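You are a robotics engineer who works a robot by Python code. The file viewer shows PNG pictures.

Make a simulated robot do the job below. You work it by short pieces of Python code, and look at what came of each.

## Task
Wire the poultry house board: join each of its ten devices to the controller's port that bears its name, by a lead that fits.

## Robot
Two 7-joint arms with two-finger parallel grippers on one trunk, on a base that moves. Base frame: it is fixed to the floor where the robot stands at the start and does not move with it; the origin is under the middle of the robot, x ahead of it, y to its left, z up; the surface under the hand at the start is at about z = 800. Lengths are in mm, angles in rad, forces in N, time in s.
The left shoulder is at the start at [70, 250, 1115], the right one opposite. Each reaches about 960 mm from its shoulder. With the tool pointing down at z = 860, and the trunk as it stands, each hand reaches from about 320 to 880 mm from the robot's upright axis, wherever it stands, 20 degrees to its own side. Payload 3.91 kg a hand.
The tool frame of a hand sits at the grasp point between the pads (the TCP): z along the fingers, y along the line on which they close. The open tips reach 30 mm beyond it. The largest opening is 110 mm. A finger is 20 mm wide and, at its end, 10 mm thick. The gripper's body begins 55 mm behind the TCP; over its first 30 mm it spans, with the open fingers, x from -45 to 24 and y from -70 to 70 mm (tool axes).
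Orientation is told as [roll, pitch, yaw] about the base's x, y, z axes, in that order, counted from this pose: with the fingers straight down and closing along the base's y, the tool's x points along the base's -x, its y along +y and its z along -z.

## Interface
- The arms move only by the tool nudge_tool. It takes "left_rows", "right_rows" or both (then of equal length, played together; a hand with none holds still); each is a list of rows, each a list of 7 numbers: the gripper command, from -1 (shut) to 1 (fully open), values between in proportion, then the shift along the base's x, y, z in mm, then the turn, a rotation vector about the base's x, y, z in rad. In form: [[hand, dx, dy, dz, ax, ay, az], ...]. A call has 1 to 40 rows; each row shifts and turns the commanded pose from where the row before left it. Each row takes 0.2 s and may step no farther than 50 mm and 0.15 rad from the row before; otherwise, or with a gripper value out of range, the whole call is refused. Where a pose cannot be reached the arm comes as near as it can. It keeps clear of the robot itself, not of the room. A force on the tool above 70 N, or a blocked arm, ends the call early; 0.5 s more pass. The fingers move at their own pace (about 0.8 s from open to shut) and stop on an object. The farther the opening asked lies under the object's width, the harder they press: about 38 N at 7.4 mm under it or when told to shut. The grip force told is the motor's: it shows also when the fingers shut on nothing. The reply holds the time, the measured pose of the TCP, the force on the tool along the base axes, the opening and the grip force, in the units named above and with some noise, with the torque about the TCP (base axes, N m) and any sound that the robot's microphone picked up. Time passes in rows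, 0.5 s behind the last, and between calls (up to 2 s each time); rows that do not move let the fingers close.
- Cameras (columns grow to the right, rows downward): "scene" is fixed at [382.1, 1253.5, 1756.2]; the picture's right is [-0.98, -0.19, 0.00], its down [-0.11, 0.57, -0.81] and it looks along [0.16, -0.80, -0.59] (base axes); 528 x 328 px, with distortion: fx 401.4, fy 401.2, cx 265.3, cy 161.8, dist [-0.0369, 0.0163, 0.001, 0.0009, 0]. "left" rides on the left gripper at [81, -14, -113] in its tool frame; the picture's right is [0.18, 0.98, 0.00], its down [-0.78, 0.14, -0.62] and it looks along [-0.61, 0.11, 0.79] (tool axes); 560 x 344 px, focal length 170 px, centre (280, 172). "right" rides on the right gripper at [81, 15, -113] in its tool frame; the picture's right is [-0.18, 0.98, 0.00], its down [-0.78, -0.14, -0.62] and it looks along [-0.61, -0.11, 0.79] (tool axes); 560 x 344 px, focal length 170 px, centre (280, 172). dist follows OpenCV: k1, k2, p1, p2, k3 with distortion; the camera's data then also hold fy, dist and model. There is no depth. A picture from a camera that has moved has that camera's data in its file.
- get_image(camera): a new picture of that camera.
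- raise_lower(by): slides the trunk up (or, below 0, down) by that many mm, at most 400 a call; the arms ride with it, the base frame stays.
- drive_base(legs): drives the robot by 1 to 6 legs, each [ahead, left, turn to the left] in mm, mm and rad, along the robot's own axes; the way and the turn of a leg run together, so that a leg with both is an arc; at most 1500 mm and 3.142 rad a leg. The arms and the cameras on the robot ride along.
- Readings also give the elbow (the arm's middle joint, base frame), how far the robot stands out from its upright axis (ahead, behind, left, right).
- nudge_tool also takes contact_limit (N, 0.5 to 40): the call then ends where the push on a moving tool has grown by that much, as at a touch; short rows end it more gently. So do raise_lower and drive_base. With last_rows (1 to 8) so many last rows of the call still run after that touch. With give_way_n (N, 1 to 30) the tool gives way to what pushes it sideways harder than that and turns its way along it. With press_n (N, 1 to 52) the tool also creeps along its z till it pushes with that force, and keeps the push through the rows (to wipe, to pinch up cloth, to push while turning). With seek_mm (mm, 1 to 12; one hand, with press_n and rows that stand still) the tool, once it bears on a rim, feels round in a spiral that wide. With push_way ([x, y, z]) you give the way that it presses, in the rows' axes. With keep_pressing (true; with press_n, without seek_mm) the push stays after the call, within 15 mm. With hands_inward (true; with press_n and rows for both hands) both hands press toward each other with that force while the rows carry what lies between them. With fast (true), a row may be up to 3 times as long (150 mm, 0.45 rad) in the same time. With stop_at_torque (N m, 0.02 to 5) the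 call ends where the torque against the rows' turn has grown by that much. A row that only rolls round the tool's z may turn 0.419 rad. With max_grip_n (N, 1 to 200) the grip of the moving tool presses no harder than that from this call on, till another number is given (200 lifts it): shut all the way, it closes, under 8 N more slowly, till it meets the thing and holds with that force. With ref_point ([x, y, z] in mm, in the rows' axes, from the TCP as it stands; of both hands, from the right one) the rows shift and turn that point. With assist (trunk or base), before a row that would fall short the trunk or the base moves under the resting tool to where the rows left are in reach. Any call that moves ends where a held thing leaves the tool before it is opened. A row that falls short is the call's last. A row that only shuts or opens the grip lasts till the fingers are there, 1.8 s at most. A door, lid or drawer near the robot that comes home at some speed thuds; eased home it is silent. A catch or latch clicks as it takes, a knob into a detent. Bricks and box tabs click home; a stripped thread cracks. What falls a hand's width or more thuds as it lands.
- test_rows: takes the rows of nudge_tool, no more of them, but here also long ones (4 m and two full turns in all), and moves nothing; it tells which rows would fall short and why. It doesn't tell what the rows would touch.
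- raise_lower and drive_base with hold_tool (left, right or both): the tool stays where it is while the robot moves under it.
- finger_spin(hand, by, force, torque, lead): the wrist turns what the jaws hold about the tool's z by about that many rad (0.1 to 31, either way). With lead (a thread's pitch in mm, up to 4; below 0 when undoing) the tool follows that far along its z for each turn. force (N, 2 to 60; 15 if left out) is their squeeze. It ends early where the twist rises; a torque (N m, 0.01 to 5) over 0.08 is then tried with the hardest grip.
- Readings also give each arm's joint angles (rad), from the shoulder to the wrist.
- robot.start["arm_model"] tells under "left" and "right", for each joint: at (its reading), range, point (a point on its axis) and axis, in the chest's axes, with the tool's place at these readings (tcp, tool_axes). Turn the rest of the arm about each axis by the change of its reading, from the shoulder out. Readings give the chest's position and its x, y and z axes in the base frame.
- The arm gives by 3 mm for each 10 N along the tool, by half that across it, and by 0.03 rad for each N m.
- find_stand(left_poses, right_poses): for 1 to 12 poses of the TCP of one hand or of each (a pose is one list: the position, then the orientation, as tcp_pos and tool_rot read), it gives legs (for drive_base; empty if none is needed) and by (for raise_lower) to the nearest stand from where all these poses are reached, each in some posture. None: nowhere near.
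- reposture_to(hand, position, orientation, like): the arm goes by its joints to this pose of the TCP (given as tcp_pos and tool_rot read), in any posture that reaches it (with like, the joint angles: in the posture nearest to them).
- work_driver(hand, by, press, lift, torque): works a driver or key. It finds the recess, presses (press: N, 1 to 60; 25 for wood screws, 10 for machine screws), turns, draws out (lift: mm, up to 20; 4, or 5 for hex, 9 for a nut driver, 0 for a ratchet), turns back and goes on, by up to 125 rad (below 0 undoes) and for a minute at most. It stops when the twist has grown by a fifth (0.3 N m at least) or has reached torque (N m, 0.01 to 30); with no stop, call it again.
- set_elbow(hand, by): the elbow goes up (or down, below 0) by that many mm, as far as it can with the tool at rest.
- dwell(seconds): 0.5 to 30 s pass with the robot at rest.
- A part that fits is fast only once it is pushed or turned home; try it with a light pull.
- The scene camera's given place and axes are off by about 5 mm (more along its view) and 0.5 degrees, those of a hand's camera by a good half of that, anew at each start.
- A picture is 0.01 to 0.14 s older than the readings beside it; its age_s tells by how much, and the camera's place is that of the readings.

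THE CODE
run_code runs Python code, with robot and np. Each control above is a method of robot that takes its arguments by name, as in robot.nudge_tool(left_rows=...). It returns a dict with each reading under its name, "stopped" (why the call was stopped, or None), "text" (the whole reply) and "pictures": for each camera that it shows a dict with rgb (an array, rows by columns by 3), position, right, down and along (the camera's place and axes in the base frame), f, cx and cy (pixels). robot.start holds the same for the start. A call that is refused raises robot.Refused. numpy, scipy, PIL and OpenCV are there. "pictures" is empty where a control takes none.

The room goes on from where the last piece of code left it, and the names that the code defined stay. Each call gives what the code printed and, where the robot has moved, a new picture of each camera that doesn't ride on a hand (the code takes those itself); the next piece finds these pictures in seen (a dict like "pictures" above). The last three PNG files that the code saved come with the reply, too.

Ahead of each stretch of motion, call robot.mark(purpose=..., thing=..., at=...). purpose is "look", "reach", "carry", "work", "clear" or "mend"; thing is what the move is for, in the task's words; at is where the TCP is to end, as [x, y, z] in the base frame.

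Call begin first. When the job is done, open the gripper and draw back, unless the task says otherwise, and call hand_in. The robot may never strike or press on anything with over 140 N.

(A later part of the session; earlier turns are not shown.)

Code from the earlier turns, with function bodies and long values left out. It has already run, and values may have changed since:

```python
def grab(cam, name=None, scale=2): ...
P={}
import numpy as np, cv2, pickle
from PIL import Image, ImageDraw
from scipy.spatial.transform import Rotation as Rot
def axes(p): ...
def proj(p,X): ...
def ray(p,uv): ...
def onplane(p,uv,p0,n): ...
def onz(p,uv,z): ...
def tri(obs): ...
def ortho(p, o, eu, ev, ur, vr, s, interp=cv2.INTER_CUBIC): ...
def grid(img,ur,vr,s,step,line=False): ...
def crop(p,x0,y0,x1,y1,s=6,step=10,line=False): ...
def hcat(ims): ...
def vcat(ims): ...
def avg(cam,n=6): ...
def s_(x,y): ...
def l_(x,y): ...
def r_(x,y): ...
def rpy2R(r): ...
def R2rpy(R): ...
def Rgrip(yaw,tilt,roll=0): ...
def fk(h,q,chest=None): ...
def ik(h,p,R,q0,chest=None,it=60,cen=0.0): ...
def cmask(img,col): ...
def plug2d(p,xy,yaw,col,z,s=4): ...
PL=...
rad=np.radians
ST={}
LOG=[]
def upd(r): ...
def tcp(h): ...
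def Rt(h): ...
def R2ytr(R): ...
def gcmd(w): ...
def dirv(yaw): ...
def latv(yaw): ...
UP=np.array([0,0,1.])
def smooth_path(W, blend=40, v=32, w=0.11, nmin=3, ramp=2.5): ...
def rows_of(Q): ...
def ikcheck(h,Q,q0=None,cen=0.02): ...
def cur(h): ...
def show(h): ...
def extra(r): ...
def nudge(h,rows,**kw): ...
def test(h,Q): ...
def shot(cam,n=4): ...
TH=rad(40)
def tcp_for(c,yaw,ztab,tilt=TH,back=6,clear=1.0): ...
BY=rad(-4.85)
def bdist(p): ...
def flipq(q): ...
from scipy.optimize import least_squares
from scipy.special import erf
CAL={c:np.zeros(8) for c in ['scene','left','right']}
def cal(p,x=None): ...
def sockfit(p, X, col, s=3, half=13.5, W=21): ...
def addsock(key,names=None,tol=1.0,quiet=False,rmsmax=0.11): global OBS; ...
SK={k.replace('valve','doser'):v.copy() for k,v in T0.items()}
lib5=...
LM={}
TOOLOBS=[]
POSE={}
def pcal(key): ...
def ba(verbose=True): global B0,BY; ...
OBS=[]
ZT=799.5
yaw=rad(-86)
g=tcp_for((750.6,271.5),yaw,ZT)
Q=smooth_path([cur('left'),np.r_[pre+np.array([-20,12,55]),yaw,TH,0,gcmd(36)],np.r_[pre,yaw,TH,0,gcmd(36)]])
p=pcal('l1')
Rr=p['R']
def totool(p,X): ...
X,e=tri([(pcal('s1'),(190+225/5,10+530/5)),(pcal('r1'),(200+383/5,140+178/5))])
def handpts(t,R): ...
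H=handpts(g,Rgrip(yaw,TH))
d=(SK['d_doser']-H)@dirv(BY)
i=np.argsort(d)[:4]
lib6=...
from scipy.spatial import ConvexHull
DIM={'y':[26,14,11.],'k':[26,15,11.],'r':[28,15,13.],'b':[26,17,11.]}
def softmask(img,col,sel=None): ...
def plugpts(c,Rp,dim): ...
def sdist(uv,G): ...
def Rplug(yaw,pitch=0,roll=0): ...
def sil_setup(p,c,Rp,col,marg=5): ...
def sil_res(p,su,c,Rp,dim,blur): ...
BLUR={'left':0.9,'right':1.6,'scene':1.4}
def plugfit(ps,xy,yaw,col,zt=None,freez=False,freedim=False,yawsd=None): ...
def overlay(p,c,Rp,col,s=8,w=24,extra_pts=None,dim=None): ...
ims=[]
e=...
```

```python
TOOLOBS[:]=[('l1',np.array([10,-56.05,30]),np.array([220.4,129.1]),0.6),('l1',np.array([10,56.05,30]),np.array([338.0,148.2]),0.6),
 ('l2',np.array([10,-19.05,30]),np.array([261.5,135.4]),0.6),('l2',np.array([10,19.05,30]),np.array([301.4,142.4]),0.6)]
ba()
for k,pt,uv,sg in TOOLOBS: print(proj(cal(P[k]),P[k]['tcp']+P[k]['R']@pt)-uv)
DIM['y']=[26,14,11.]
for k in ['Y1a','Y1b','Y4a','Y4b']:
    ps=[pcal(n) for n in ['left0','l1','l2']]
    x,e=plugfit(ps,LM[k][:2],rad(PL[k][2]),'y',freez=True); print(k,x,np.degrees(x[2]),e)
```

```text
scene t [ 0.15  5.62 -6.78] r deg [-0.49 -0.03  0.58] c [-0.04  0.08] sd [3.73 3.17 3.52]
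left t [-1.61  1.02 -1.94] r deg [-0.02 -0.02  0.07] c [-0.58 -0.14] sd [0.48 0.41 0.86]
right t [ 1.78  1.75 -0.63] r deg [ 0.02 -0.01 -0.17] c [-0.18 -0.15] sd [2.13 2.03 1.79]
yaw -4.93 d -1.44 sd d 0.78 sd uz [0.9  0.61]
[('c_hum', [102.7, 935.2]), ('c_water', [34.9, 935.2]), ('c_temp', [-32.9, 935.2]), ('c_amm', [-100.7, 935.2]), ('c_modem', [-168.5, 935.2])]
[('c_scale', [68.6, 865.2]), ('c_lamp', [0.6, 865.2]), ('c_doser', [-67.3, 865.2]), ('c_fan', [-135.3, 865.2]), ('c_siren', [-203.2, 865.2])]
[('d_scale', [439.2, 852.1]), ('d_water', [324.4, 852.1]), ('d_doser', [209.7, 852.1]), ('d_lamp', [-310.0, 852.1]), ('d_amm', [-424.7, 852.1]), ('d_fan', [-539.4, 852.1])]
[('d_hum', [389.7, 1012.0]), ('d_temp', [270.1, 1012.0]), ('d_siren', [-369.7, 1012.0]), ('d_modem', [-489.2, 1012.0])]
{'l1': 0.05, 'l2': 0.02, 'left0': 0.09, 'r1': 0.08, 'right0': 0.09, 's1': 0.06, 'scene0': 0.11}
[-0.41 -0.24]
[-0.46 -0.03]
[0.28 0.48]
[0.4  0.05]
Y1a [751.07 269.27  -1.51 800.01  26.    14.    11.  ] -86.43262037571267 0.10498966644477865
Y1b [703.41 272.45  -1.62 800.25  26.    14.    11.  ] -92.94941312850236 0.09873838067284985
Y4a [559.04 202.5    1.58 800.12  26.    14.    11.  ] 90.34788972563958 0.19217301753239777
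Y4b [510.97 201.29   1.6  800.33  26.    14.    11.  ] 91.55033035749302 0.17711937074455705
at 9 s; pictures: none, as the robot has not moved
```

```python
lib7 = r'''
HELD={}
def grasp(h,x,col,tilt=TH,back=6,clear=1.0,roll=0,w=None):
    yaw=x[2]; g=tcp_for(x[:2],yaw,ZT,tilt,back,clear); c=cur(h); gw=c[6] if w is None else gcmd(w)
    Q=smooth_path([c,np.r_[g+UP*14-dirv(yaw)*4,yaw,tilt,roll,gw],np.r_[g,yaw,tilt,roll,gw]],v=14,blend=10,ramp=2)
    rows=rows_of(Q)+[[gw,0,0,0,0,0,0]]+[[-1,0,0,0,0,0,0]]*3
    nudge(h,rows); show(h); print('  aimed',g)
    R=Rt(h); c=np.array([x[0],x[1],ZT+DIM[col][2]/2]); ct=(c-tcp(h))@R; lat=ct[1]; ct[1]=0
    yh=R2ytr(R)[0]
    HELD[h]=dict(col=col,c=ct,R=R.T@Rplug(yh)); print('  plug in tool',ct,'lat %.1f'%lat)
def heldpose(h,p=None):
    t,R=(tcp(h),Rt(h)) if p is None else (p['tcp'],p['R'])
    return t+R@HELD[h]['c'], R@HELD[h]['R']
'''
open('lib7.py','w').write(lib7); exec(lib7)
ZT=800.1
x,e=plugfit([pcal(n) for n in ['left0','l1','l2']],LM['Y1a'][:2],rad(-86),'y')
grasp('left',x,'y')
P['l3']=shot('left'); p=cal(P['l3']); c,Rp=heldpose('left',p)
hcat([overlay(p,c,Rp,'y',s=12,w=32),crop(p,250,110,314,174,12,10)]).save('a.png')
```

```text
>> left joints allow a turn about the tool's z of: [1.571, -4.363]
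 left t=10.8 tcp [749.8 288.5 829.7] ytr [-86.38  39.65  -0.18] F [-0.4, 0.1, 0.3] T [-0.02, 0.0, 0.01] w 13.7 gf 37.8 stop None
   q [1.169, 0.658, -1.117, 0.97, 1.873, -1.363, -1.346] elbow [374.1, 481.6, 995.1] chest [4.9, 1.3, 1113.7]
  aimed [749.94 286.95 830.51]
  plug in tool [ 0.61  0.   30.8 ] lat 0.1
at 11 s; pictures: scene, a.png
```

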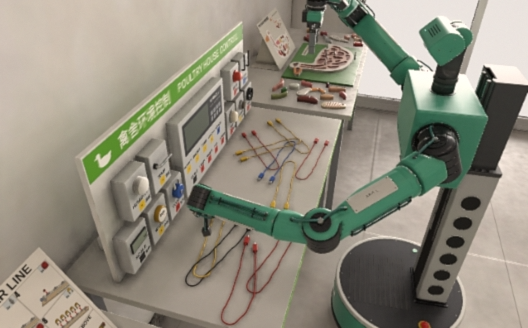

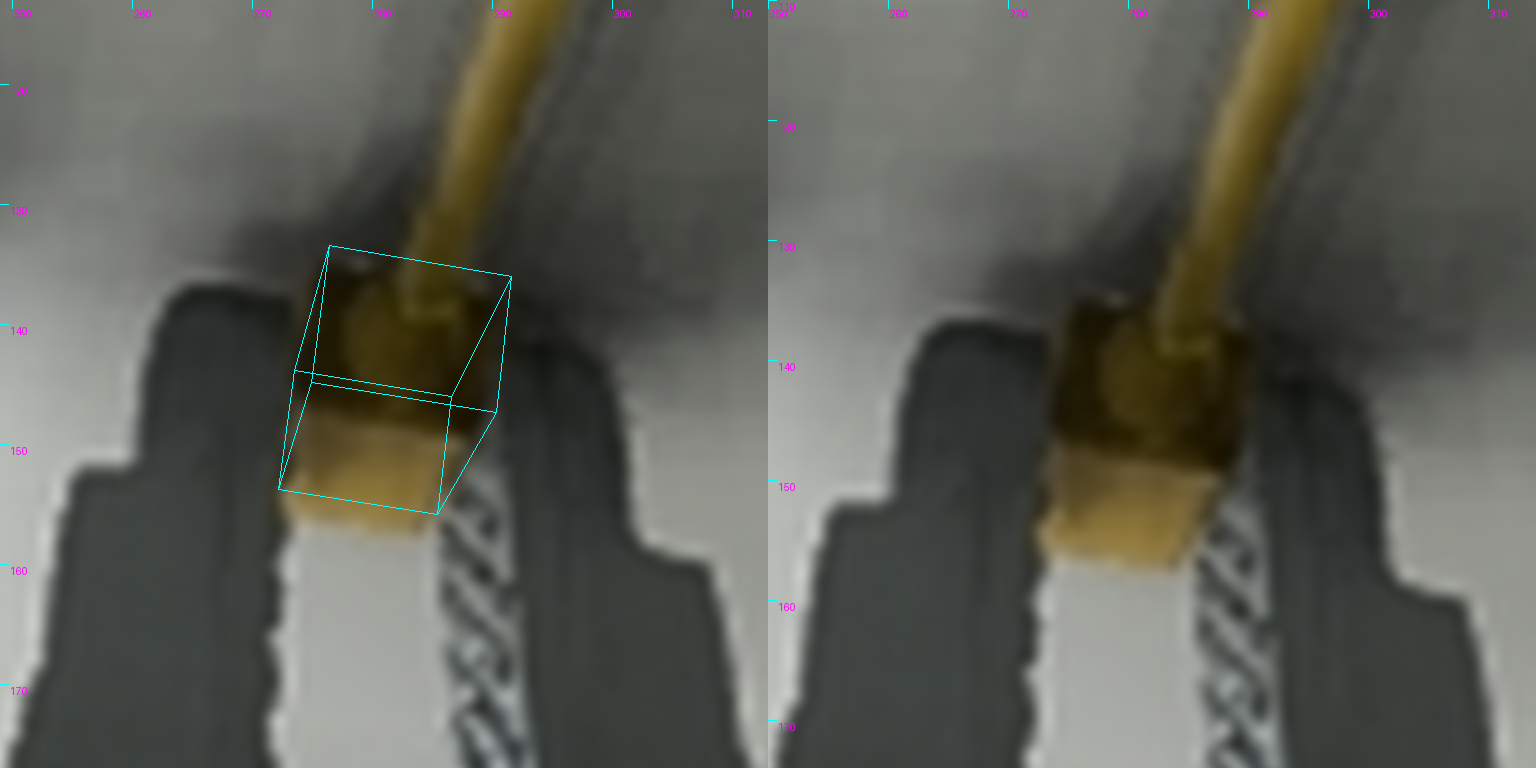

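```python
ps=[robot.get_image(camera='left')['pictures']['left'] for i in range(6)]
for q in ps: print(q['position'],q['along']*100,q['age_s'])
for k in ['l1','l2','l3']:
    p=P[k]; print(k,(p['position']-p['tcp'])@p['R'],(axes(p)@p['R']*100).ravel())
for h in ['left','right']:
    p=P[h+'0']; R=rpy2R(robot.start[h+'_tool_rot']); print(h,(p['position']-robot.start[h+'_tcp_pos'])@R,(axes(p)@R*100).ravel())
```

```text
[727.1 421.9 865.3] [ 16.75 -96.14 -21.83] 0.038
[727.1 421.9 865.3] [ 16.75 -96.14 -21.83] 0.038
[727.1 421.9 865.3] [ 16.75 -96.14 -21.83] 0.038
[727.1 421.9 865.3] [ 16.75 -96.14 -21.83] 0.038
[727.1 421.9 865.3] [ 16.75 -96.14 -21.83] 0.038
[727.1 421.9 865.3] [ 16.75 -96.14 -21.83] 0.038
l1 [  82.49  -12.93 -113.01] [ 17.66  98.43  -0.02 -77.57  13.91 -61.56 -60.59  10.89  78.81]
l2 [  81.99  -13.91 -112.43] [ 17.68  98.43  -0.07 -77.69  13.91 -61.4  -60.43  10.91  78.93]
l3 [  80.93  -14.33 -113.24] [ 17.58  98.44   0.19 -77.44  13.95 -61.71 -60.78  10.71  78.68]
left [  81.44  -14.32 -110.94] [ 17.87  98.39   0.07 -77.47  14.12 -61.63 -60.65  10.96  78.75]
right [  81.71   14.18 -112.54] [-17.84  98.4    0.09 -77.5  -14.   -61.62 -60.62 -11.06  78.76]
at 11 s; pictures: none, as the robot has not moved
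```

```python
print(np.abs(ps[0]['rgb'].astype(float)-ps[1]['rgb']).mean())
for i in range(4):
    r=upd(robot.dwell(seconds=0.5)); q=robot.get_image(camera='left')['pictures']['left']
    print(r['time_s'],r['left_tcp_pos'],r['left_tool_rot'],r['left_force'],q['position'],q['along']*100,r['left_joint angles'],r['chest position'])
```

```text
2.7712140088593578
11.3 [749.8, 288.5, 829.7] [-0.004, -0.692, -1.505] [0.3, 0.0, 0.8] [727.1 421.9 865.3] [ 16.74 -96.14 -21.84] [1.169, 0.658, -1.117, 0.97, 1.873, -1.363, -1.346] [4.9, 1.3, 1113.7]
11.8 [749.8, 288.5, 829.7] [-0.004, -0.692, -1.505] [-0.3, -0.1, 0.1] [727.1 421.9 865.3] [ 16.75 -96.14 -21.83] [1.169, 0.658, -1.117, 0.97, 1.873, -1.363, -1.346] [4.9, 1.3, 1113.7]
12.3 [749.8, 288.5, 829.7] [-0.004, -0.692, -1.505] [0.6, -0.4, -0.3] [727.1 421.9 865.3] [ 16.75 -96.14 -21.83] [1.169, 0.658, -1.117, 0.97, 1.873, -1.363, -1.346] [4.9, 1.3, 1113.7]
12.8 [749.8, 288.5, 829.7] [-0.004, -0.692, -1.505] [-0.2, -0.1, 0.1] [727.1 421.9 865.3] [ 16.75 -96.14 -21.83] [1.169, 0.658, -1.117, 0.97, 1.873, -1.363, -1.346] [4.9, 1.3, 1113.7]
at 13 s; pictures: scene
```

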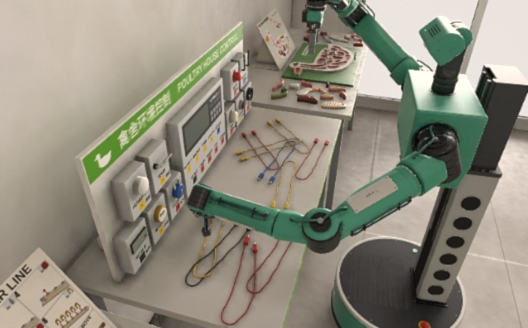

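```python
def mountA(sgn):
    al=np.array([-0.6062,0.1095*sgn,0.7877]); al/=np.linalg.norm(al); ri=np.array([0.1095*sgn,0.6062,0]); ri/=np.linalg.norm(ri)
    return np.array([ri,np.cross(al,ri),al])
MOUNT={'left':(np.array([81.,-14,-113]),mountA(1)),'right':(np.array([81.,15,-113]),mountA(-1))}
print(MOUNT['left'][1]*100)
def cam2tcp(p):
    t,A=MOUNT[p['cam']]; R=axes(p).T@A; return p['position']-R@t,R
for k in ['left0','l1','l2','l3']:
    t,R=cam2tcp(P[k]); print(k,t,np.degrees(R2ytr(R)), P[k].get('tcp'), np.degrees(R2ytr(P[k]['R'])) if 'R' in P[k] else '')
for h,rows,kw,st in LOG: print(np.array(rows)[:,1:4].sum(0),np.degrees(np.array(rows)[:,4:].sum(0)))
print({k:(v[:3],np.degrees(v[3:])) for k,v in POSE.items()})
for h,rows,kw,st in LOG:
    pp,RR,_,_=fk('left',st['left_joint angles'],[0,0,0]); A=np.array(st['chest axes']).T; print(A@pp+st['chest position'],np.degrees(R2ytr(A@RR)))
```

```text
[[ 17.78  98.41   0.  ]
 [-77.52  14.   -61.6 ]
 [-60.62  10.95  78.77]]
left0 [ 614.6   270.39 1221.07] [ 0.11 -0.09 -0.04] None 
l1 [ 559.81  330.92 1019.38] [-86.16  39.9    0.05] [ 558.9  329.7 1020.4] [-86.12  39.94   0.  ]
l2 [749.21 306.56 863.78] [-86.04  40.07   0.05] [749.2 306.1 865.2] [-86.    40.22   0.  ]
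l3 [749.13 288.46 830.17] [-86.52  39.75  -0.17] [749.8 288.5 829.7] [-86.38  39.65  -0.18]
[ 189.22  -22.66 -154.49] [-0.06 -0.    0.12]
[  0.74 -19.15 -34.69] [ 0.22  0.01 -0.45]
{'l1': (array([-0.02, -0.09,  0.05]), array([-0.  , -0.  ,  0.04])), 'left0': (array([-0.01, -0.03, -0.02]), array([-0.01,  0.01, -0.02])), 'r1': (array([-0.02,  0.03,  0.02]), array([ 0.01,  0.02, -0.01])), 'right0': (array([ 0.03, -0.02, -0.02]), array([-0.01, -0.02,  0.  ])), 'l2': (array([ 0.05,  0.09, -0.04]), array([ 0.01, -0.01, -0.01]))}
[745.93 307.01 868.51] [-85.95  40.13   0.28]
[745.84 289.07 833.13] [-86.51  39.72  -0.02]
at 13 s; pictures: none, as the robot has not moved
```

```python
X,e=tri([(pcal('l1'),(387.5,78.8)),(pcal('l2'),(275.8,132.5))]); print('tip',X,e,(X-np.r_[x[:2],805.6])@dirv(x[2]))
TIP={'y':14.,'r':10.,'k':8.,'b':12.}
lib8 = r'''
def pose_for(h,name,gap):
    # TCP pose that puts the held plug's tip gap mm before the socket
    H=HELD[h]; R=Rplug(BY)@H['R'].T
    c=SK[name]-dirv(BY)*(gap+TIP[H['col']]+DIM[H['col']][0]/2)
    return np.r_[c-R@H['c'],R2ytr(R),-1]
'''
exec(lib8)
pi_=pose_for('left','d_water',16); c=cur('left'); print(pi_)
W=[c,c+np.r_[-3,6,42,0,0,0,0],np.r_[pi_[:3]-dirv(BY)*50+np.array([0,-12,10]),BY-rad(8),pi_[4],pi_[5],-1],pi_]
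Q=smooth_path(W,v=26,blend=30); print(len(Q)); ikcheck('left',Q); test('left',Q)
robot.mark(purpose='carry',thing='yellow lead to the WATER device',at=pose_for('left','d_water',-14)[:3].tolist())
nudge('left',rows_of(Q)); show('left')
P['l4']=shot('left'); crop(P['l4'],0,0,560,344,3,50).save('a.png'); crop(P['l4'],245,115,320,190,12,10).save('b.png')
```

```text
tip [750.05 244.12 806.83] [[0.0, 0.0], [-0.0, -0.0]] 25.127530374265923
[809.53 447.78 876.22  -0.09   0.69  -0.    -1.  ]
18
 ik left worst 0.0 q [ 1.2   0.88 -1.17  1.22  1.15 -0.92  0.26] elbow [ 325.  546. 1024.] wrist [ 685.  459. 1027.]
 test: every row is in reach
   >> left joints allow a turn about the tool's z of: [3.316, -4.189]
 left t=16.6 tcp [810.7 448.9 876.8] ytr [-4.85 39.82 -0.18] F [0.4, 0.3, 0.4] T [0.01, 0.0, 0.01] w 13.7 gf 37.6 stop None
   q [1.216, 0.881, -1.199, 1.218, 1.161, -0.899, 0.269] elbow [323.2, 546.9, 1029.2] chest [3.7, 0.3, 1113.0]
at 17 s; pictures: scene, a.png, b.png
```

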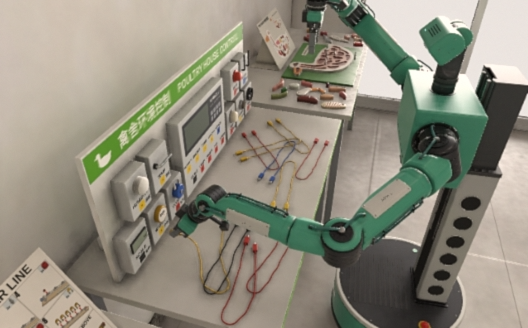

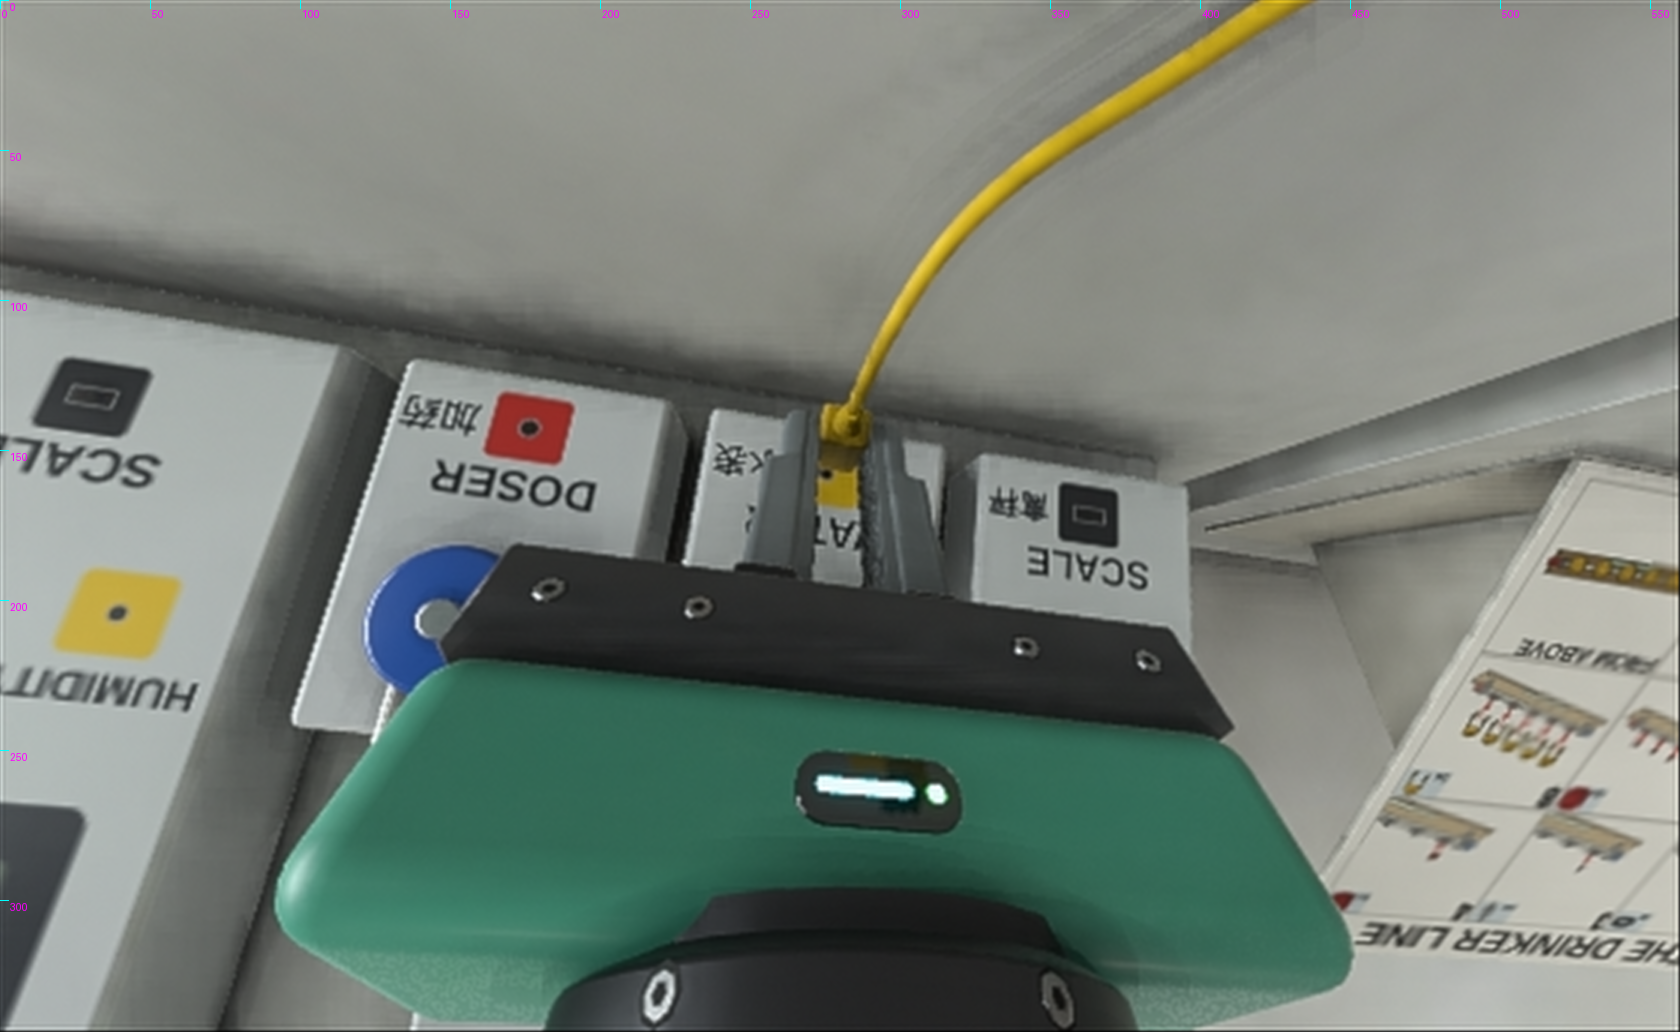

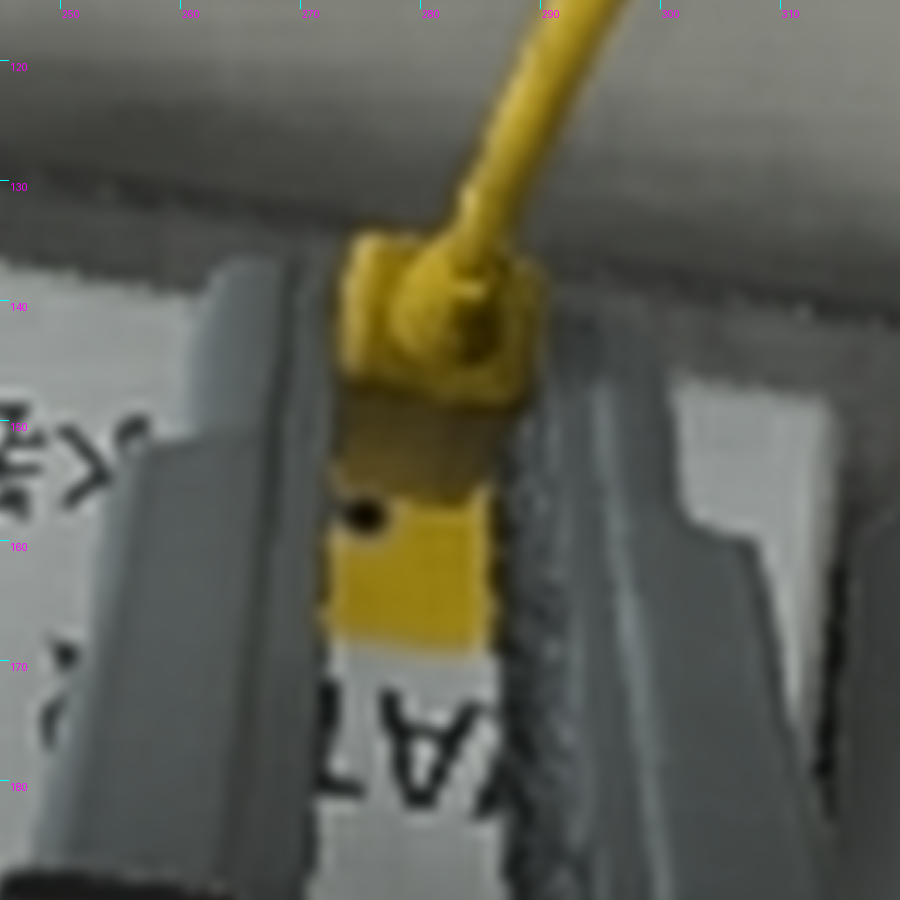

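```python
lib5=lib5.replace("PO[k]/np.r_[.25,.25,.25,.001,.001,.001]","PO[k]/np.r_[.7,.7,.7,.002,.002,.002]")
_keep=(dict(LM),list(TOOLOBS),dict(POSE)); exec(lib5); LM.update(_keep[0]); TOOLOBS[:]=_keep[1]; POSE.update(_keep[2])
lib9 = r'''
def shot(cam,n=3):
    p=avg(cam,n)
    if cam!='scene':
        p['tcp'],p['R']=cam2tcp(p); p['w']=ST[cam+'_grip_width']; p['rtcp']=tcp(cam); p['rR']=Rt(cam)
    return p
def truetool(p):
    # tool pose that belongs to a calibrated, pose-corrected picture
    x=CAL[p['cam']]; A=Rot.from_rotvec(x[3:6]).as_matrix().T@axes(p)
    q=dict(cam=p['cam'],position=p['position']-x[:3]@A,right=A[0],down=A[1],along=A[2]); return cam2tcp(q)
def inhand(h,key,apply=True,s=12,srch=2.6):
    p=cal(P[key]); H=HELD[h]; col=H['col']; L,Wd,Ht=DIM[col]
    t,R=truetool(p); c=t+R@H['c']; Rp=R@H['R']; cam=(p['position']-c)@Rp; D=-cam[0]
    def pr(f,u,v): k=D/(D+f); return cam[1]+(u-cam[1])*k, cam[2]+(v-cam[2])*k
    im=ortho(p,c,Rp[:,1],Rp[:,2],(20,-20),(22,-22),s).astype(np.float32)
    vv=22-np.arange(im.shape[0])/s; uu=20-np.arange(im.shape[1])/s
    lg=np.log(np.clip(im,0,255)+30)
    def edge(f,v,us):
        u0,v0=pr(f,0,v); k=np.zeros(len(uu),bool)
        for a,b in us: k|=(uu>u0+a)&(uu<u0+b)
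        pf=lg[:,k].mean(1); g=np.linalg.norm(np.gradient(cv2.GaussianBlur(pf,(1,0),sigmaX=0.1,sigmaY=s*0.3),axis=0),axis=1)
        i=np.argmax(g*(np.abs(vv-v0)<srch)); return vv[i],v0
    w2=Wd/2-1.3
    e1=edge(L/2,Ht/2-0.3,[(-w2,-2.5),(2.5,w2)]); e2=edge(-L/2,Ht/2-0.3,[(-w2,-3),(3,w2)]); e3=edge(-L/2,-Ht/2+0.3,[(-w2,-4.0),(4.0,w2)])
    d=[(e[0]-e[1])*(D+f)/D for e,f in((e1,L/2),(e2,-L/2),(e3,-L/2))]
    print('  in hand: front-top %.2f rear-top %.2f rear-bottom %.2f'%tuple(d))
    I=grid(im,(20,-20),(22,-22),s,5); dr=ImageDraw.Draw(I)
    for e in(e1,e2,e3):
        for a,b in((0,90),(I.width-90,I.width)): dr.line([(a,(22-e[0])*s),(b,(22-e[0])*s)],fill=(255,0,0))
    V=[(a*L/2,b*Wd/2,hh*Ht/2) for a in(-1,1) for b in(-1,1) for hh in(-1,1)]; uv=[((20-pr(*v)[0])*s,(22-pr(*v)[1])*s) for v in V]
    for i in range(8):
        for j in range(i):
            if bin(i^j).count('1')==1 and not(j in(4,6) or i in(4,6)): dr.line([uv[i],uv[j]],fill=(0,255,255))
    return d,I
def shift_held(h,du=0,dv=0,df=0,pitch=0,roll=0):
    H=HELD[h]; H['c']=H['c']+H['R']@np.array([df,du,dv]); H['R']=H['R']@Rplug(0,pitch,roll)
'''
open('lib9.py','w').write(lib9); exec(lib9)
for k in ['l1','l2','l3','l4']:
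    P[k]['rtcp']=P[k]['tcp']; P[k]['rR']=P[k]['R']; P[k]['tcp'],P[k]['R']=cam2tcp(P[k])
im=addsock('l4',['d_scale','d_doser','c_scale','c_hum'],tol=1.0)
OBS.append(('l4','d_water',np.array([275.4,158.0]),0.2))
ba(); print({k:(v[:3],np.degrees(v[3:])) for k,v in POSE.items()})
for k,pt,uv,sg in TOOLOBS: print(proj(cal(P[k]),P[k]['tcp']+P[k]['R']@pt)-uv)
d3,I3=inhand('left','l3'); d4,I4=inhand('left','l4'); vcat([hcat([I3,I4]),im]).save('a.png')
```

```text
l4 d_scale ok  du -1.0 dz -0.3 half [13.59 12.74] rms 0.08
   l4 d_doser ok  du 0.3 dz -0.4 half [13.64 12.68] rms 0.02
   l4 c_scale ok  du 1.8 dz -0.6 half [13.88 12.78] rms 0.04
   l4 c_hum ok  du 1.1 dz -1.1 half [13.92 12.93] rms 0.02
scene t [ -0.9    6.46 -10.39] r deg [-0.48 -0.07  0.57] c [-0.05  0.07] sd [3.71 3.22 3.39]
left t [-0.6  -0.39 -2.11] r deg [-0.04  0.04  0.08] c [-0.46 -0.33] sd [0.51 0.45 0.64]
right t [ 1.17  1.2  -1.15] r deg [ 0.03  0.03 -0.19] c [-0.13 -0.14] sd [2.14 2.05 1.8 ]
yaw -4.98 d -0.54 sd d 0.91 sd uz [0.83 0.67]
[('c_hum', [102.4, 933.5]), ('c_water', [34.4, 933.5]), ('c_temp', [-33.6, 933.5]), ('c_amm', [-101.5, 933.5]), ('c_modem', [-169.5, 933.5])]
[('c_scale', [68.5, 863.4]), ('c_lamp', [0.2, 863.4]), ('c_doser', [-68.1, 863.4]), ('c_fan', [-136.3, 863.4]), ('c_siren', [-204.5, 863.4])]
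[('d_scale', [440.1, 850.3]), ('d_water', [324.9, 850.3]), ('d_doser', [209.7, 850.3]), ('d_lamp', [-311.6, 850.3]), ('d_amm', [-426.8, 850.3]), ('d_fan', [-542.0, 850.3])]
[('d_hum', [390.4, 1010.6]), ('d_temp', [270.5, 1010.6]), ('d_siren', [-371.8, 1010.6]), ('d_modem', [-491.7, 1010.6])]
{'l1': 0.04, 'l2': 0.0, 'l4': 0.04, 'left0': 0.09, 'r1': 0.07, 'right0': 0.09, 's1': 0.05, 'scene0': 0.11}
{'l1': (array([-0.03, -0.25,  0.39]), array([-0.02, -0.03,  0.03])), 'left0': (array([-0.2 ,  0.16,  0.11]), array([ 0.04,  0.01, -0.05])), 'r1': (array([-0.08,  0.1 ,  0.02]), array([ 0.02,  0.03, -0.02])), 'right0': (array([ 0.14, -0.03, -0.08]), array([-0.01, -0.02, -0.  ])), 'l2': (array([ 0.02, -0.07, -0.02]), array([-0., -0.,  0.])), 'l4': (array([ 0.28,  0.32, -0.32]), array([-0.01,  0.03,  0.03]))}
[-0.07 -0.26]
[0.3  0.12]
[-0.21  0.2 ]
[-0.07 -0.18]
  in hand: front-top 0.30 rear-top 0.54 rear-bottom -0.74
  in hand: front-top 0.21 rear-top -0.07 rear-bottom -0.51
at 17 s; pictures: a.png
```

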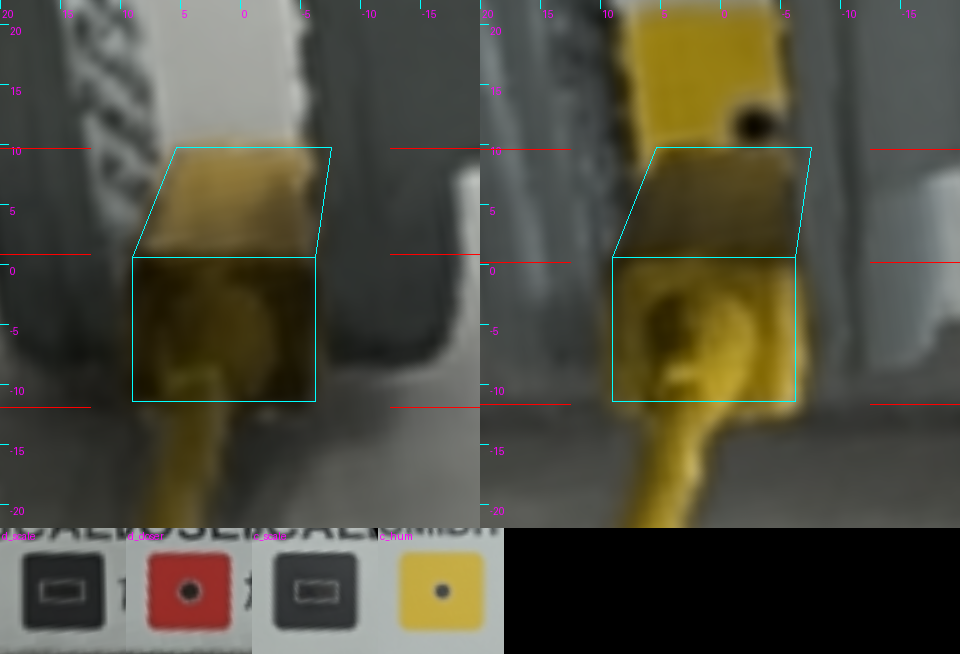

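```python
DIM['y']=[26,15,12.]
lib10 = r'''
def offs(h,key,name):
    p=pcal(key); t,R=truetool(p); H=HELD[h]; Rp=R@H['R']
    tip=t+R@H['c']+Rp[:,0]*(DIM[H['col']][0]/2+TIP[H['col']]); e=SK[name]-tip
    a=Rot.from_matrix(Rp).as_euler('ZYX')
    o=np.array([e@dirv(BY),e@latv(BY),e[2]])
    print('  to go: ahead %.2f left %.2f up %.2f | plug yaw off %.2f pitch %.2f roll %.2f'%(*o,np.degrees(a[0]-BY),-np.degrees(a[1]),np.degrees(a[2])))
    return o
def brow(g,f,u=0,v=0): return [g]+[float(x) for x in dirv(BY)*f+latv(BY)*u+UP*v]+[0,0,0]
def bF(h): F=np.array(ST[h+'_force']); return np.array([F@dirv(BY),F@latv(BY),F[2]])
def bD(d): return np.array([d@dirv(BY),d@latv(BY),d[2]])
'''
open('lib10.py','w').write(lib10); exec(lib10)
shift_held('left',dv=-0.15)
o=offs('left','l4','d_water'); t0=tcp('left')
robot.mark(purpose='work',thing='push the yellow plug into the WATER device',at=(t0+dirv(BY)*(o[0]+14)).tolist())
a=o[0]-3
rows=[brow(-1,a/3,o[1]/2,o[2]/2)]*2+[brow(-1,a/3)]+[brow(-1,1.5)]*10
nudge('left',rows,contact_limit=7); show('left'); print(bD(tcp('left')-t0),bF('left'))
P['l5']=shot('left'); addsock('l5',['d_scale','d_doser','c_scale','c_hum'],tol=1.0); ba(False); offs('left','l5','d_water')
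d,I=inhand('left','l5'); I.save('a.png')
```

```text
to go: ahead 16.79 left 0.41 up -1.84 | plug yaw off 0.12 pitch 0.20 roll 0.03
   >> left joints allow a turn about the tool's z of: [3.142, -2.967]
   >> stopped in row 13 (left hand): the force on the tool changed by as much as was asked; the commanded pose now lies on the row's line, as far along as the tool got
 left t=19.7 tcp [835.6 446.8 875.8] ytr [-4.77 39.82 -0.09] F [-0.8, 3.3, 0.4] T [0.07, -0.03, 0.13] w 13.7 gf 38.3 stop stopped in row 13 (left hand): the force on the tool changed by as much as was asked; the commanded pose now lies on the row's line, as far along as the tool got
   q [1.236, 0.808, -1.19, 1.098, 1.169, -0.895, 0.211] elbow [344.2, 527.2, 1027.6] chest [3.6, 0.6, 1113.0]
[24.99  0.07 -1.  ] [-1.08  3.22  0.4 ]
   l5 d_scale ok  du -0.1 dz 1.2 half [13.66 12.86] rms 0.08
   l5 d_doser ok  du 0.8 dz 1.6 half [13.74 12.79] rms 0.02
  to go: ahead -9.08 left -0.15 up 0.32 | plug yaw off 0.40 pitch 0.11 roll 0.15
  in hand: front-top 0.24 rear-top -0.41 rear-bottom 0.30
at 20 s; pictures: scene, a.png
```

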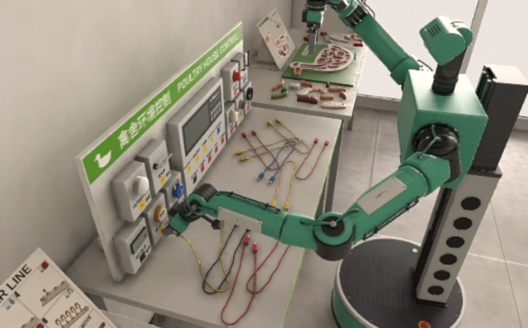

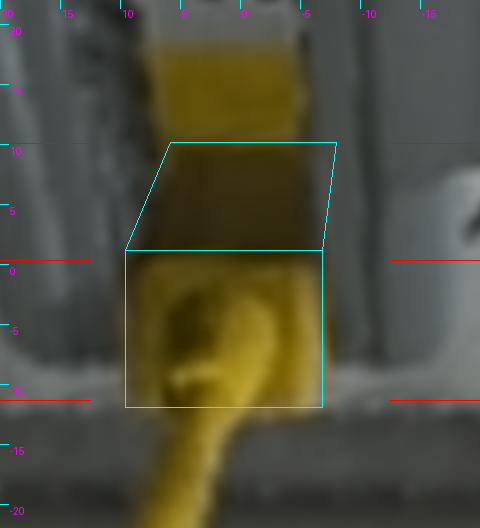

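```python
t1=tcp('left')
nudge('left',[brow(-1,1.0)]*12,contact_limit=25); show('left'); print(bD(tcp('left')-t1),bF('left'))
P['l6']=shot('left'); addsock('l6',['d_scale','d_doser','c_scale','c_hum'],tol=1.0); ba(False); offs('left','l6','d_water')
d,I=inhand('left','l6'); 
P['r2']=shot('right'); P['s2']=shot('scene')
hcat([I,crop(P['s2'],140,190,210,260,8,10)]).save('a.png')
```

```text
>> left joints allow a turn about the tool's z of: [3.142, -2.967]
   >> heard: snap
 left t=22.3 tcp [841.3 446.1 875. ] ytr [-4.77 39.13 -0.09] F [-19.5, 1.6, 2.8] T [0.02, 0.29, -0.01] w 13.7 gf 38.1 stop None
   q [1.244, 0.778, -1.187, 1.047, 1.185, -0.908, 0.176] elbow [352.2, 517.2, 1027.3] chest [1.9, 2.0, 1113.5]
[ 5.74 -0.2  -0.8 ] [-19.57  -0.11   2.8 ]
   l6 d_scale ok  du -0.1 dz 0.4 half [13.7 12.9] rms 0.08
   l6 d_doser ok  du -0.0 dz 0.2 half [13.83 12.87] rms 0.02
  to go: ahead -14.29 left -0.17 up 0.39 | plug yaw off 0.28 pitch -0.62 roll 0.06
  in hand: front-top 0.33 rear-top -0.48 rear-bottom -0.00
at 22 s; pictures: scene, a.png
```

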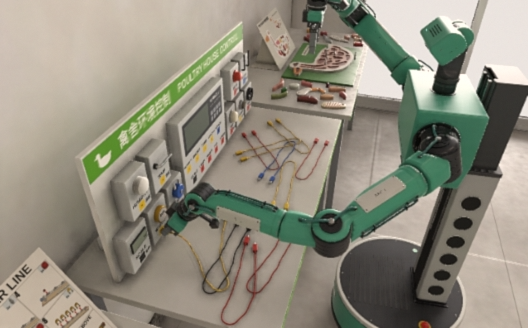

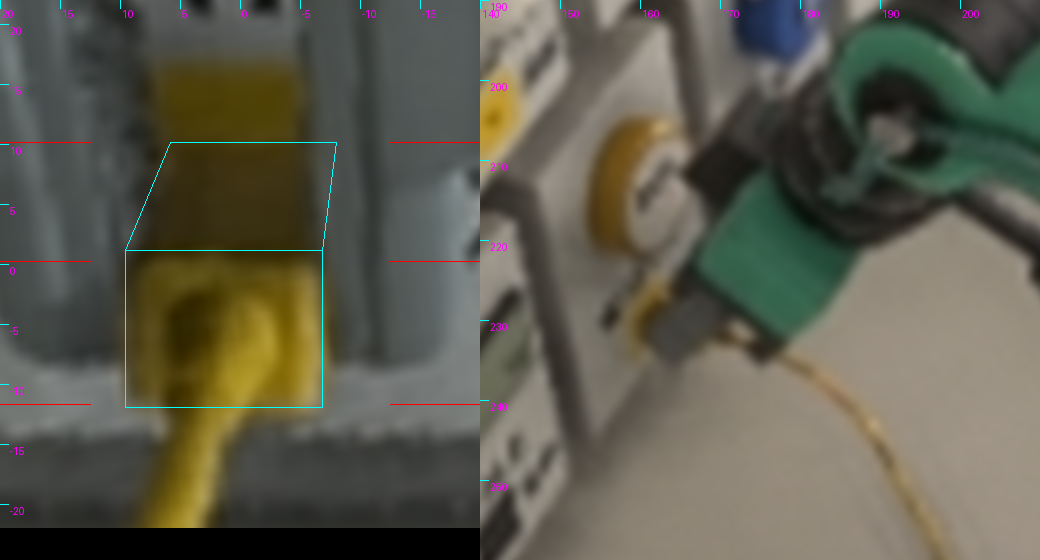

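```python
t2=tcp('left')
nudge('left',[brow(-1,-2.5)]*3+[brow(-1,0)]*2); show('left'); print(bD(tcp('left')-t2),bF('left'))
P['l7']=shot('left'); addsock('l7',['d_scale','d_doser','c_scale','c_hum'],tol=1.0); ba(False); offs('left','l7','d_water')
P['s2']=shot('scene'); P['r2']=shot('right')
ur=(750,100);vr=(880,400)
hcat([grid(ortho(cal(P[k]),[0,0,802],[0,1,0],[1,0,0],ur,vr,1.4),ur,vr,1.4,50,True) for k in['s2','r2']]).save('a.png')
```

```text
>> left joints allow a turn about the tool's z of: [3.142, -2.967]
 left t=23.4 tcp [841.  445.9 874.6] ytr [-4.47 39.76  0.13] F [-0.2, 3.6, 1.4] T [0.07, 0.01, 0.12] w 13.7 gf 38.0 stop None
   q [1.237, 0.794, -1.185, 1.075, 1.169, -0.897, 0.199] elbow [350.5, 521.0, 1025.2] chest [4.1, 1.6, 1113.8]
[-0.28 -0.23 -0.4 ] [-0.51  3.57  1.4 ]
   l7 d_scale ok  du 0.1 dz 0.6 half [13.74 12.9 ] rms 0.08
   l7 d_doser ok  du -0.2 dz 0.5 half [13.84 12.87] rms 0.02
  to go: ahead -14.37 left -0.15 up 0.30 | plug yaw off 0.38 pitch 0.19 roll 0.17
at 23 s; pictures: scene, a.png
```

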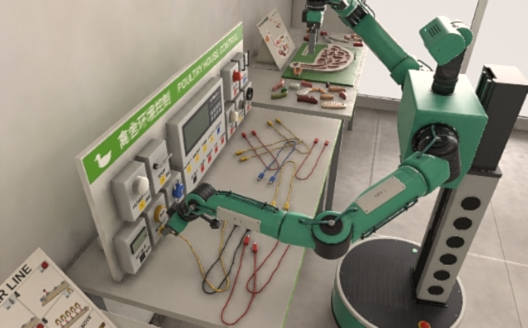

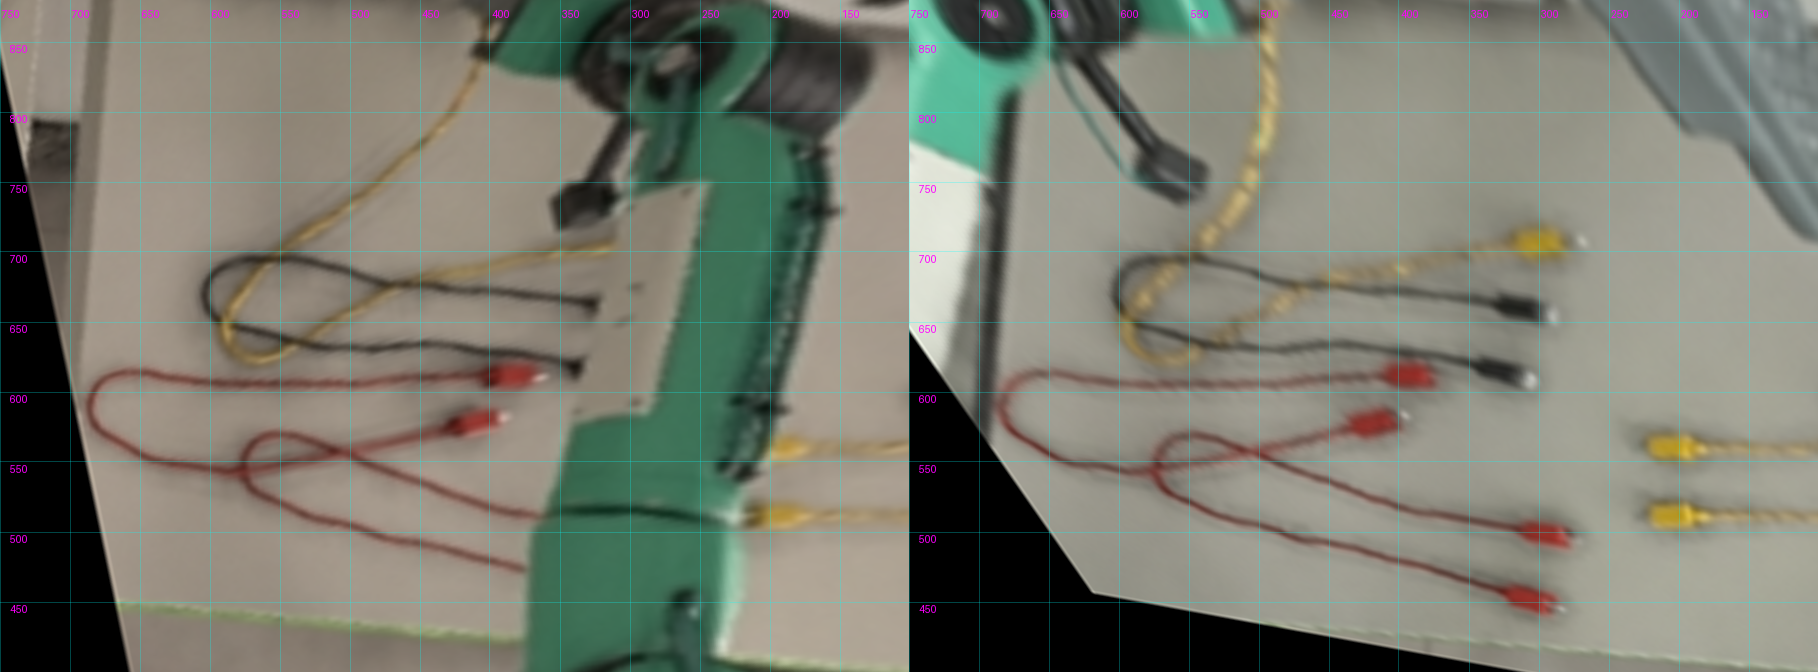

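```python
nudge('left',[brow(-1,-1.4)]+[brow(-1,0)]*2); print(bD(tcp('left')-t2),bF('left'))
P['l7']=shot('left'); addsock('l7',['d_scale','d_doser','c_scale','c_hum'],tol=1.0); ba(False); offs('left','l7','d_water')
p=pcal('r2')
for nm,xy,a,col in [('Ka',(660,315),-100,'k'),('Kb',(614,328),-105,'k'),('Y1b',(706,298),-88,'y')]:
    x,e=plugfit([p],xy,rad(a),col,zt=798.6); print(nm,x[:2],np.degrees(x[2]),e)
for k in ['Y1a','Y1b','Y4a','Y4b']:
    ps=[pcal(n) for n in ['left0','l1','l2']]
    x,e=plugfit(ps,LM[k][:2],rad(PL[k][2]),'y',freez=True); print(k,x,np.degrees(x[2]),e)
```

```text
>> left joints allow a turn about the tool's z of: [3.142, -2.967]
[-2.33 -0.91  0.  ] [5.47 5.2  1.9 ]
   l7 d_scale ok  du 0.5 dz -0.6 half [13.8  12.95] rms 0.08
   l7 d_doser ok  du -0.2 dz -1.0 half [13.83 12.88] rms 0.02
  to go: ahead -14.26 left -0.01 up 0.27 | plug yaw off 0.48 pitch 0.50 roll 0.25
Ka [659.25 313.76] -101.69604774697864 0.08883643945666585
Kb [614.83 328.22] -104.14092085762847 0.09459295037725693
Y1b [704.7  297.56] -85.46376983689302 0.07250048704237942
Y1a [751.86 269.32  -1.5  797.86  26.    15.    12.  ] -85.92775682617726 0.13762780246794026
Y1b [703.77 272.71  -1.64 798.28  26.    15.    12.  ] -94.00594510992168 0.1246458542888452
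Y4a [559.21 202.77   1.57 798.55  26.    15.    12.  ] 90.07887742191173 0.18834861335484876
Y4b [511.24 201.79   1.57 798.79  26.    15.    12.  ] 90.22148053518326 0.18436808829272003
at 24 s; pictures: scene
```

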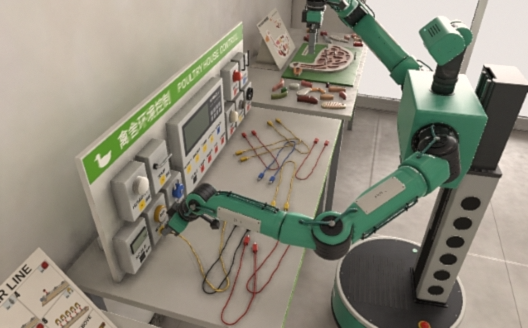

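```python
ZT=798.4
lib11 = r'''
def pre_of(xy,yaw,w=32,tilt=TH,roll=0,up=36,backo=18):
    g=tcp_for(xy,yaw,ZT,tilt); return np.r_[g-dirv(yaw)*backo+UP*up,yaw,tilt,roll,gcmd(w)],g
def leave(h,w=32,relax=1.4):
    g=gcmd(w); nudge_rows=[brow(g,relax),brow(g,0)]
    c=cur(h); c[:3]+=dirv(BY)*relax; c[6]=g
    b=c.copy(); b[:3]+=-dirv(BY)*32+UP*34
    return nudge_rows,c,b
def go(h,Q,pre=[],check=True,**kw):
    rows=pre+rows_of(Q)
    if check:
        ikcheck(h,Q); t=robot.test_rows(**{h+'_rows':rows[:40]})
        if 'every row is in reach' not in t['text']: print(t['text']); raise RuntimeError('not in reach')
    for i in range(0,len(rows),40):
        r=nudge(h,rows[i:i+40],**kw)
        if r['stopped']: break
    show(h); return r
def extra(r):
    for l in r['text'].split('\n'):
        if not (l.startswith(('left_','right_','time_s','trunk travel','robot x','stands out','chest ','left joints allow','right joints allow'))): print('   >>',l)
'''
open('lib11.py','w').write(lib11); exec(lib11)
pre,g=pre_of((659.3,313.8),rad(-101.7))
r0,c,b=leave('left')
Q=smooth_path([c,b,pre+np.r_[15,15,35,rad(10),0,0,0],pre],blend=30)
robot.mark(purpose='reach',thing='black lead, first plug',at=g.tolist())
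go('left',Q,r0)
P['l8']=shot('left'); crop(P['l8'],0,0,560,344,3,50).save('a.png'); crop(P['l8'],240,80,330,160,10,10).save('b.png')
```

```text
ik left worst 0.0 q [ 1.12  0.85 -1.05  1.18  1.93 -1.58 -1.51] elbow [ 324.  540. 1004.] wrist [ 687.  468. 1014.]
 left t=28.8 tcp [665.  347.  863.7] ytr [-102.22   39.94    0.  ] F [-0.7, 0.7, 0.5] T [-0.02, 0.0, 0.0] w 31.9 gf 0.1 stop None
   q [1.129, 0.853, -1.066, 1.187, 1.941, -1.574, -1.517] elbow [324.3, 539.9, 1004.9] chest [4.3, 0.4, 1112.5]
at 29 s; pictures: scene, a.png, b.png
```

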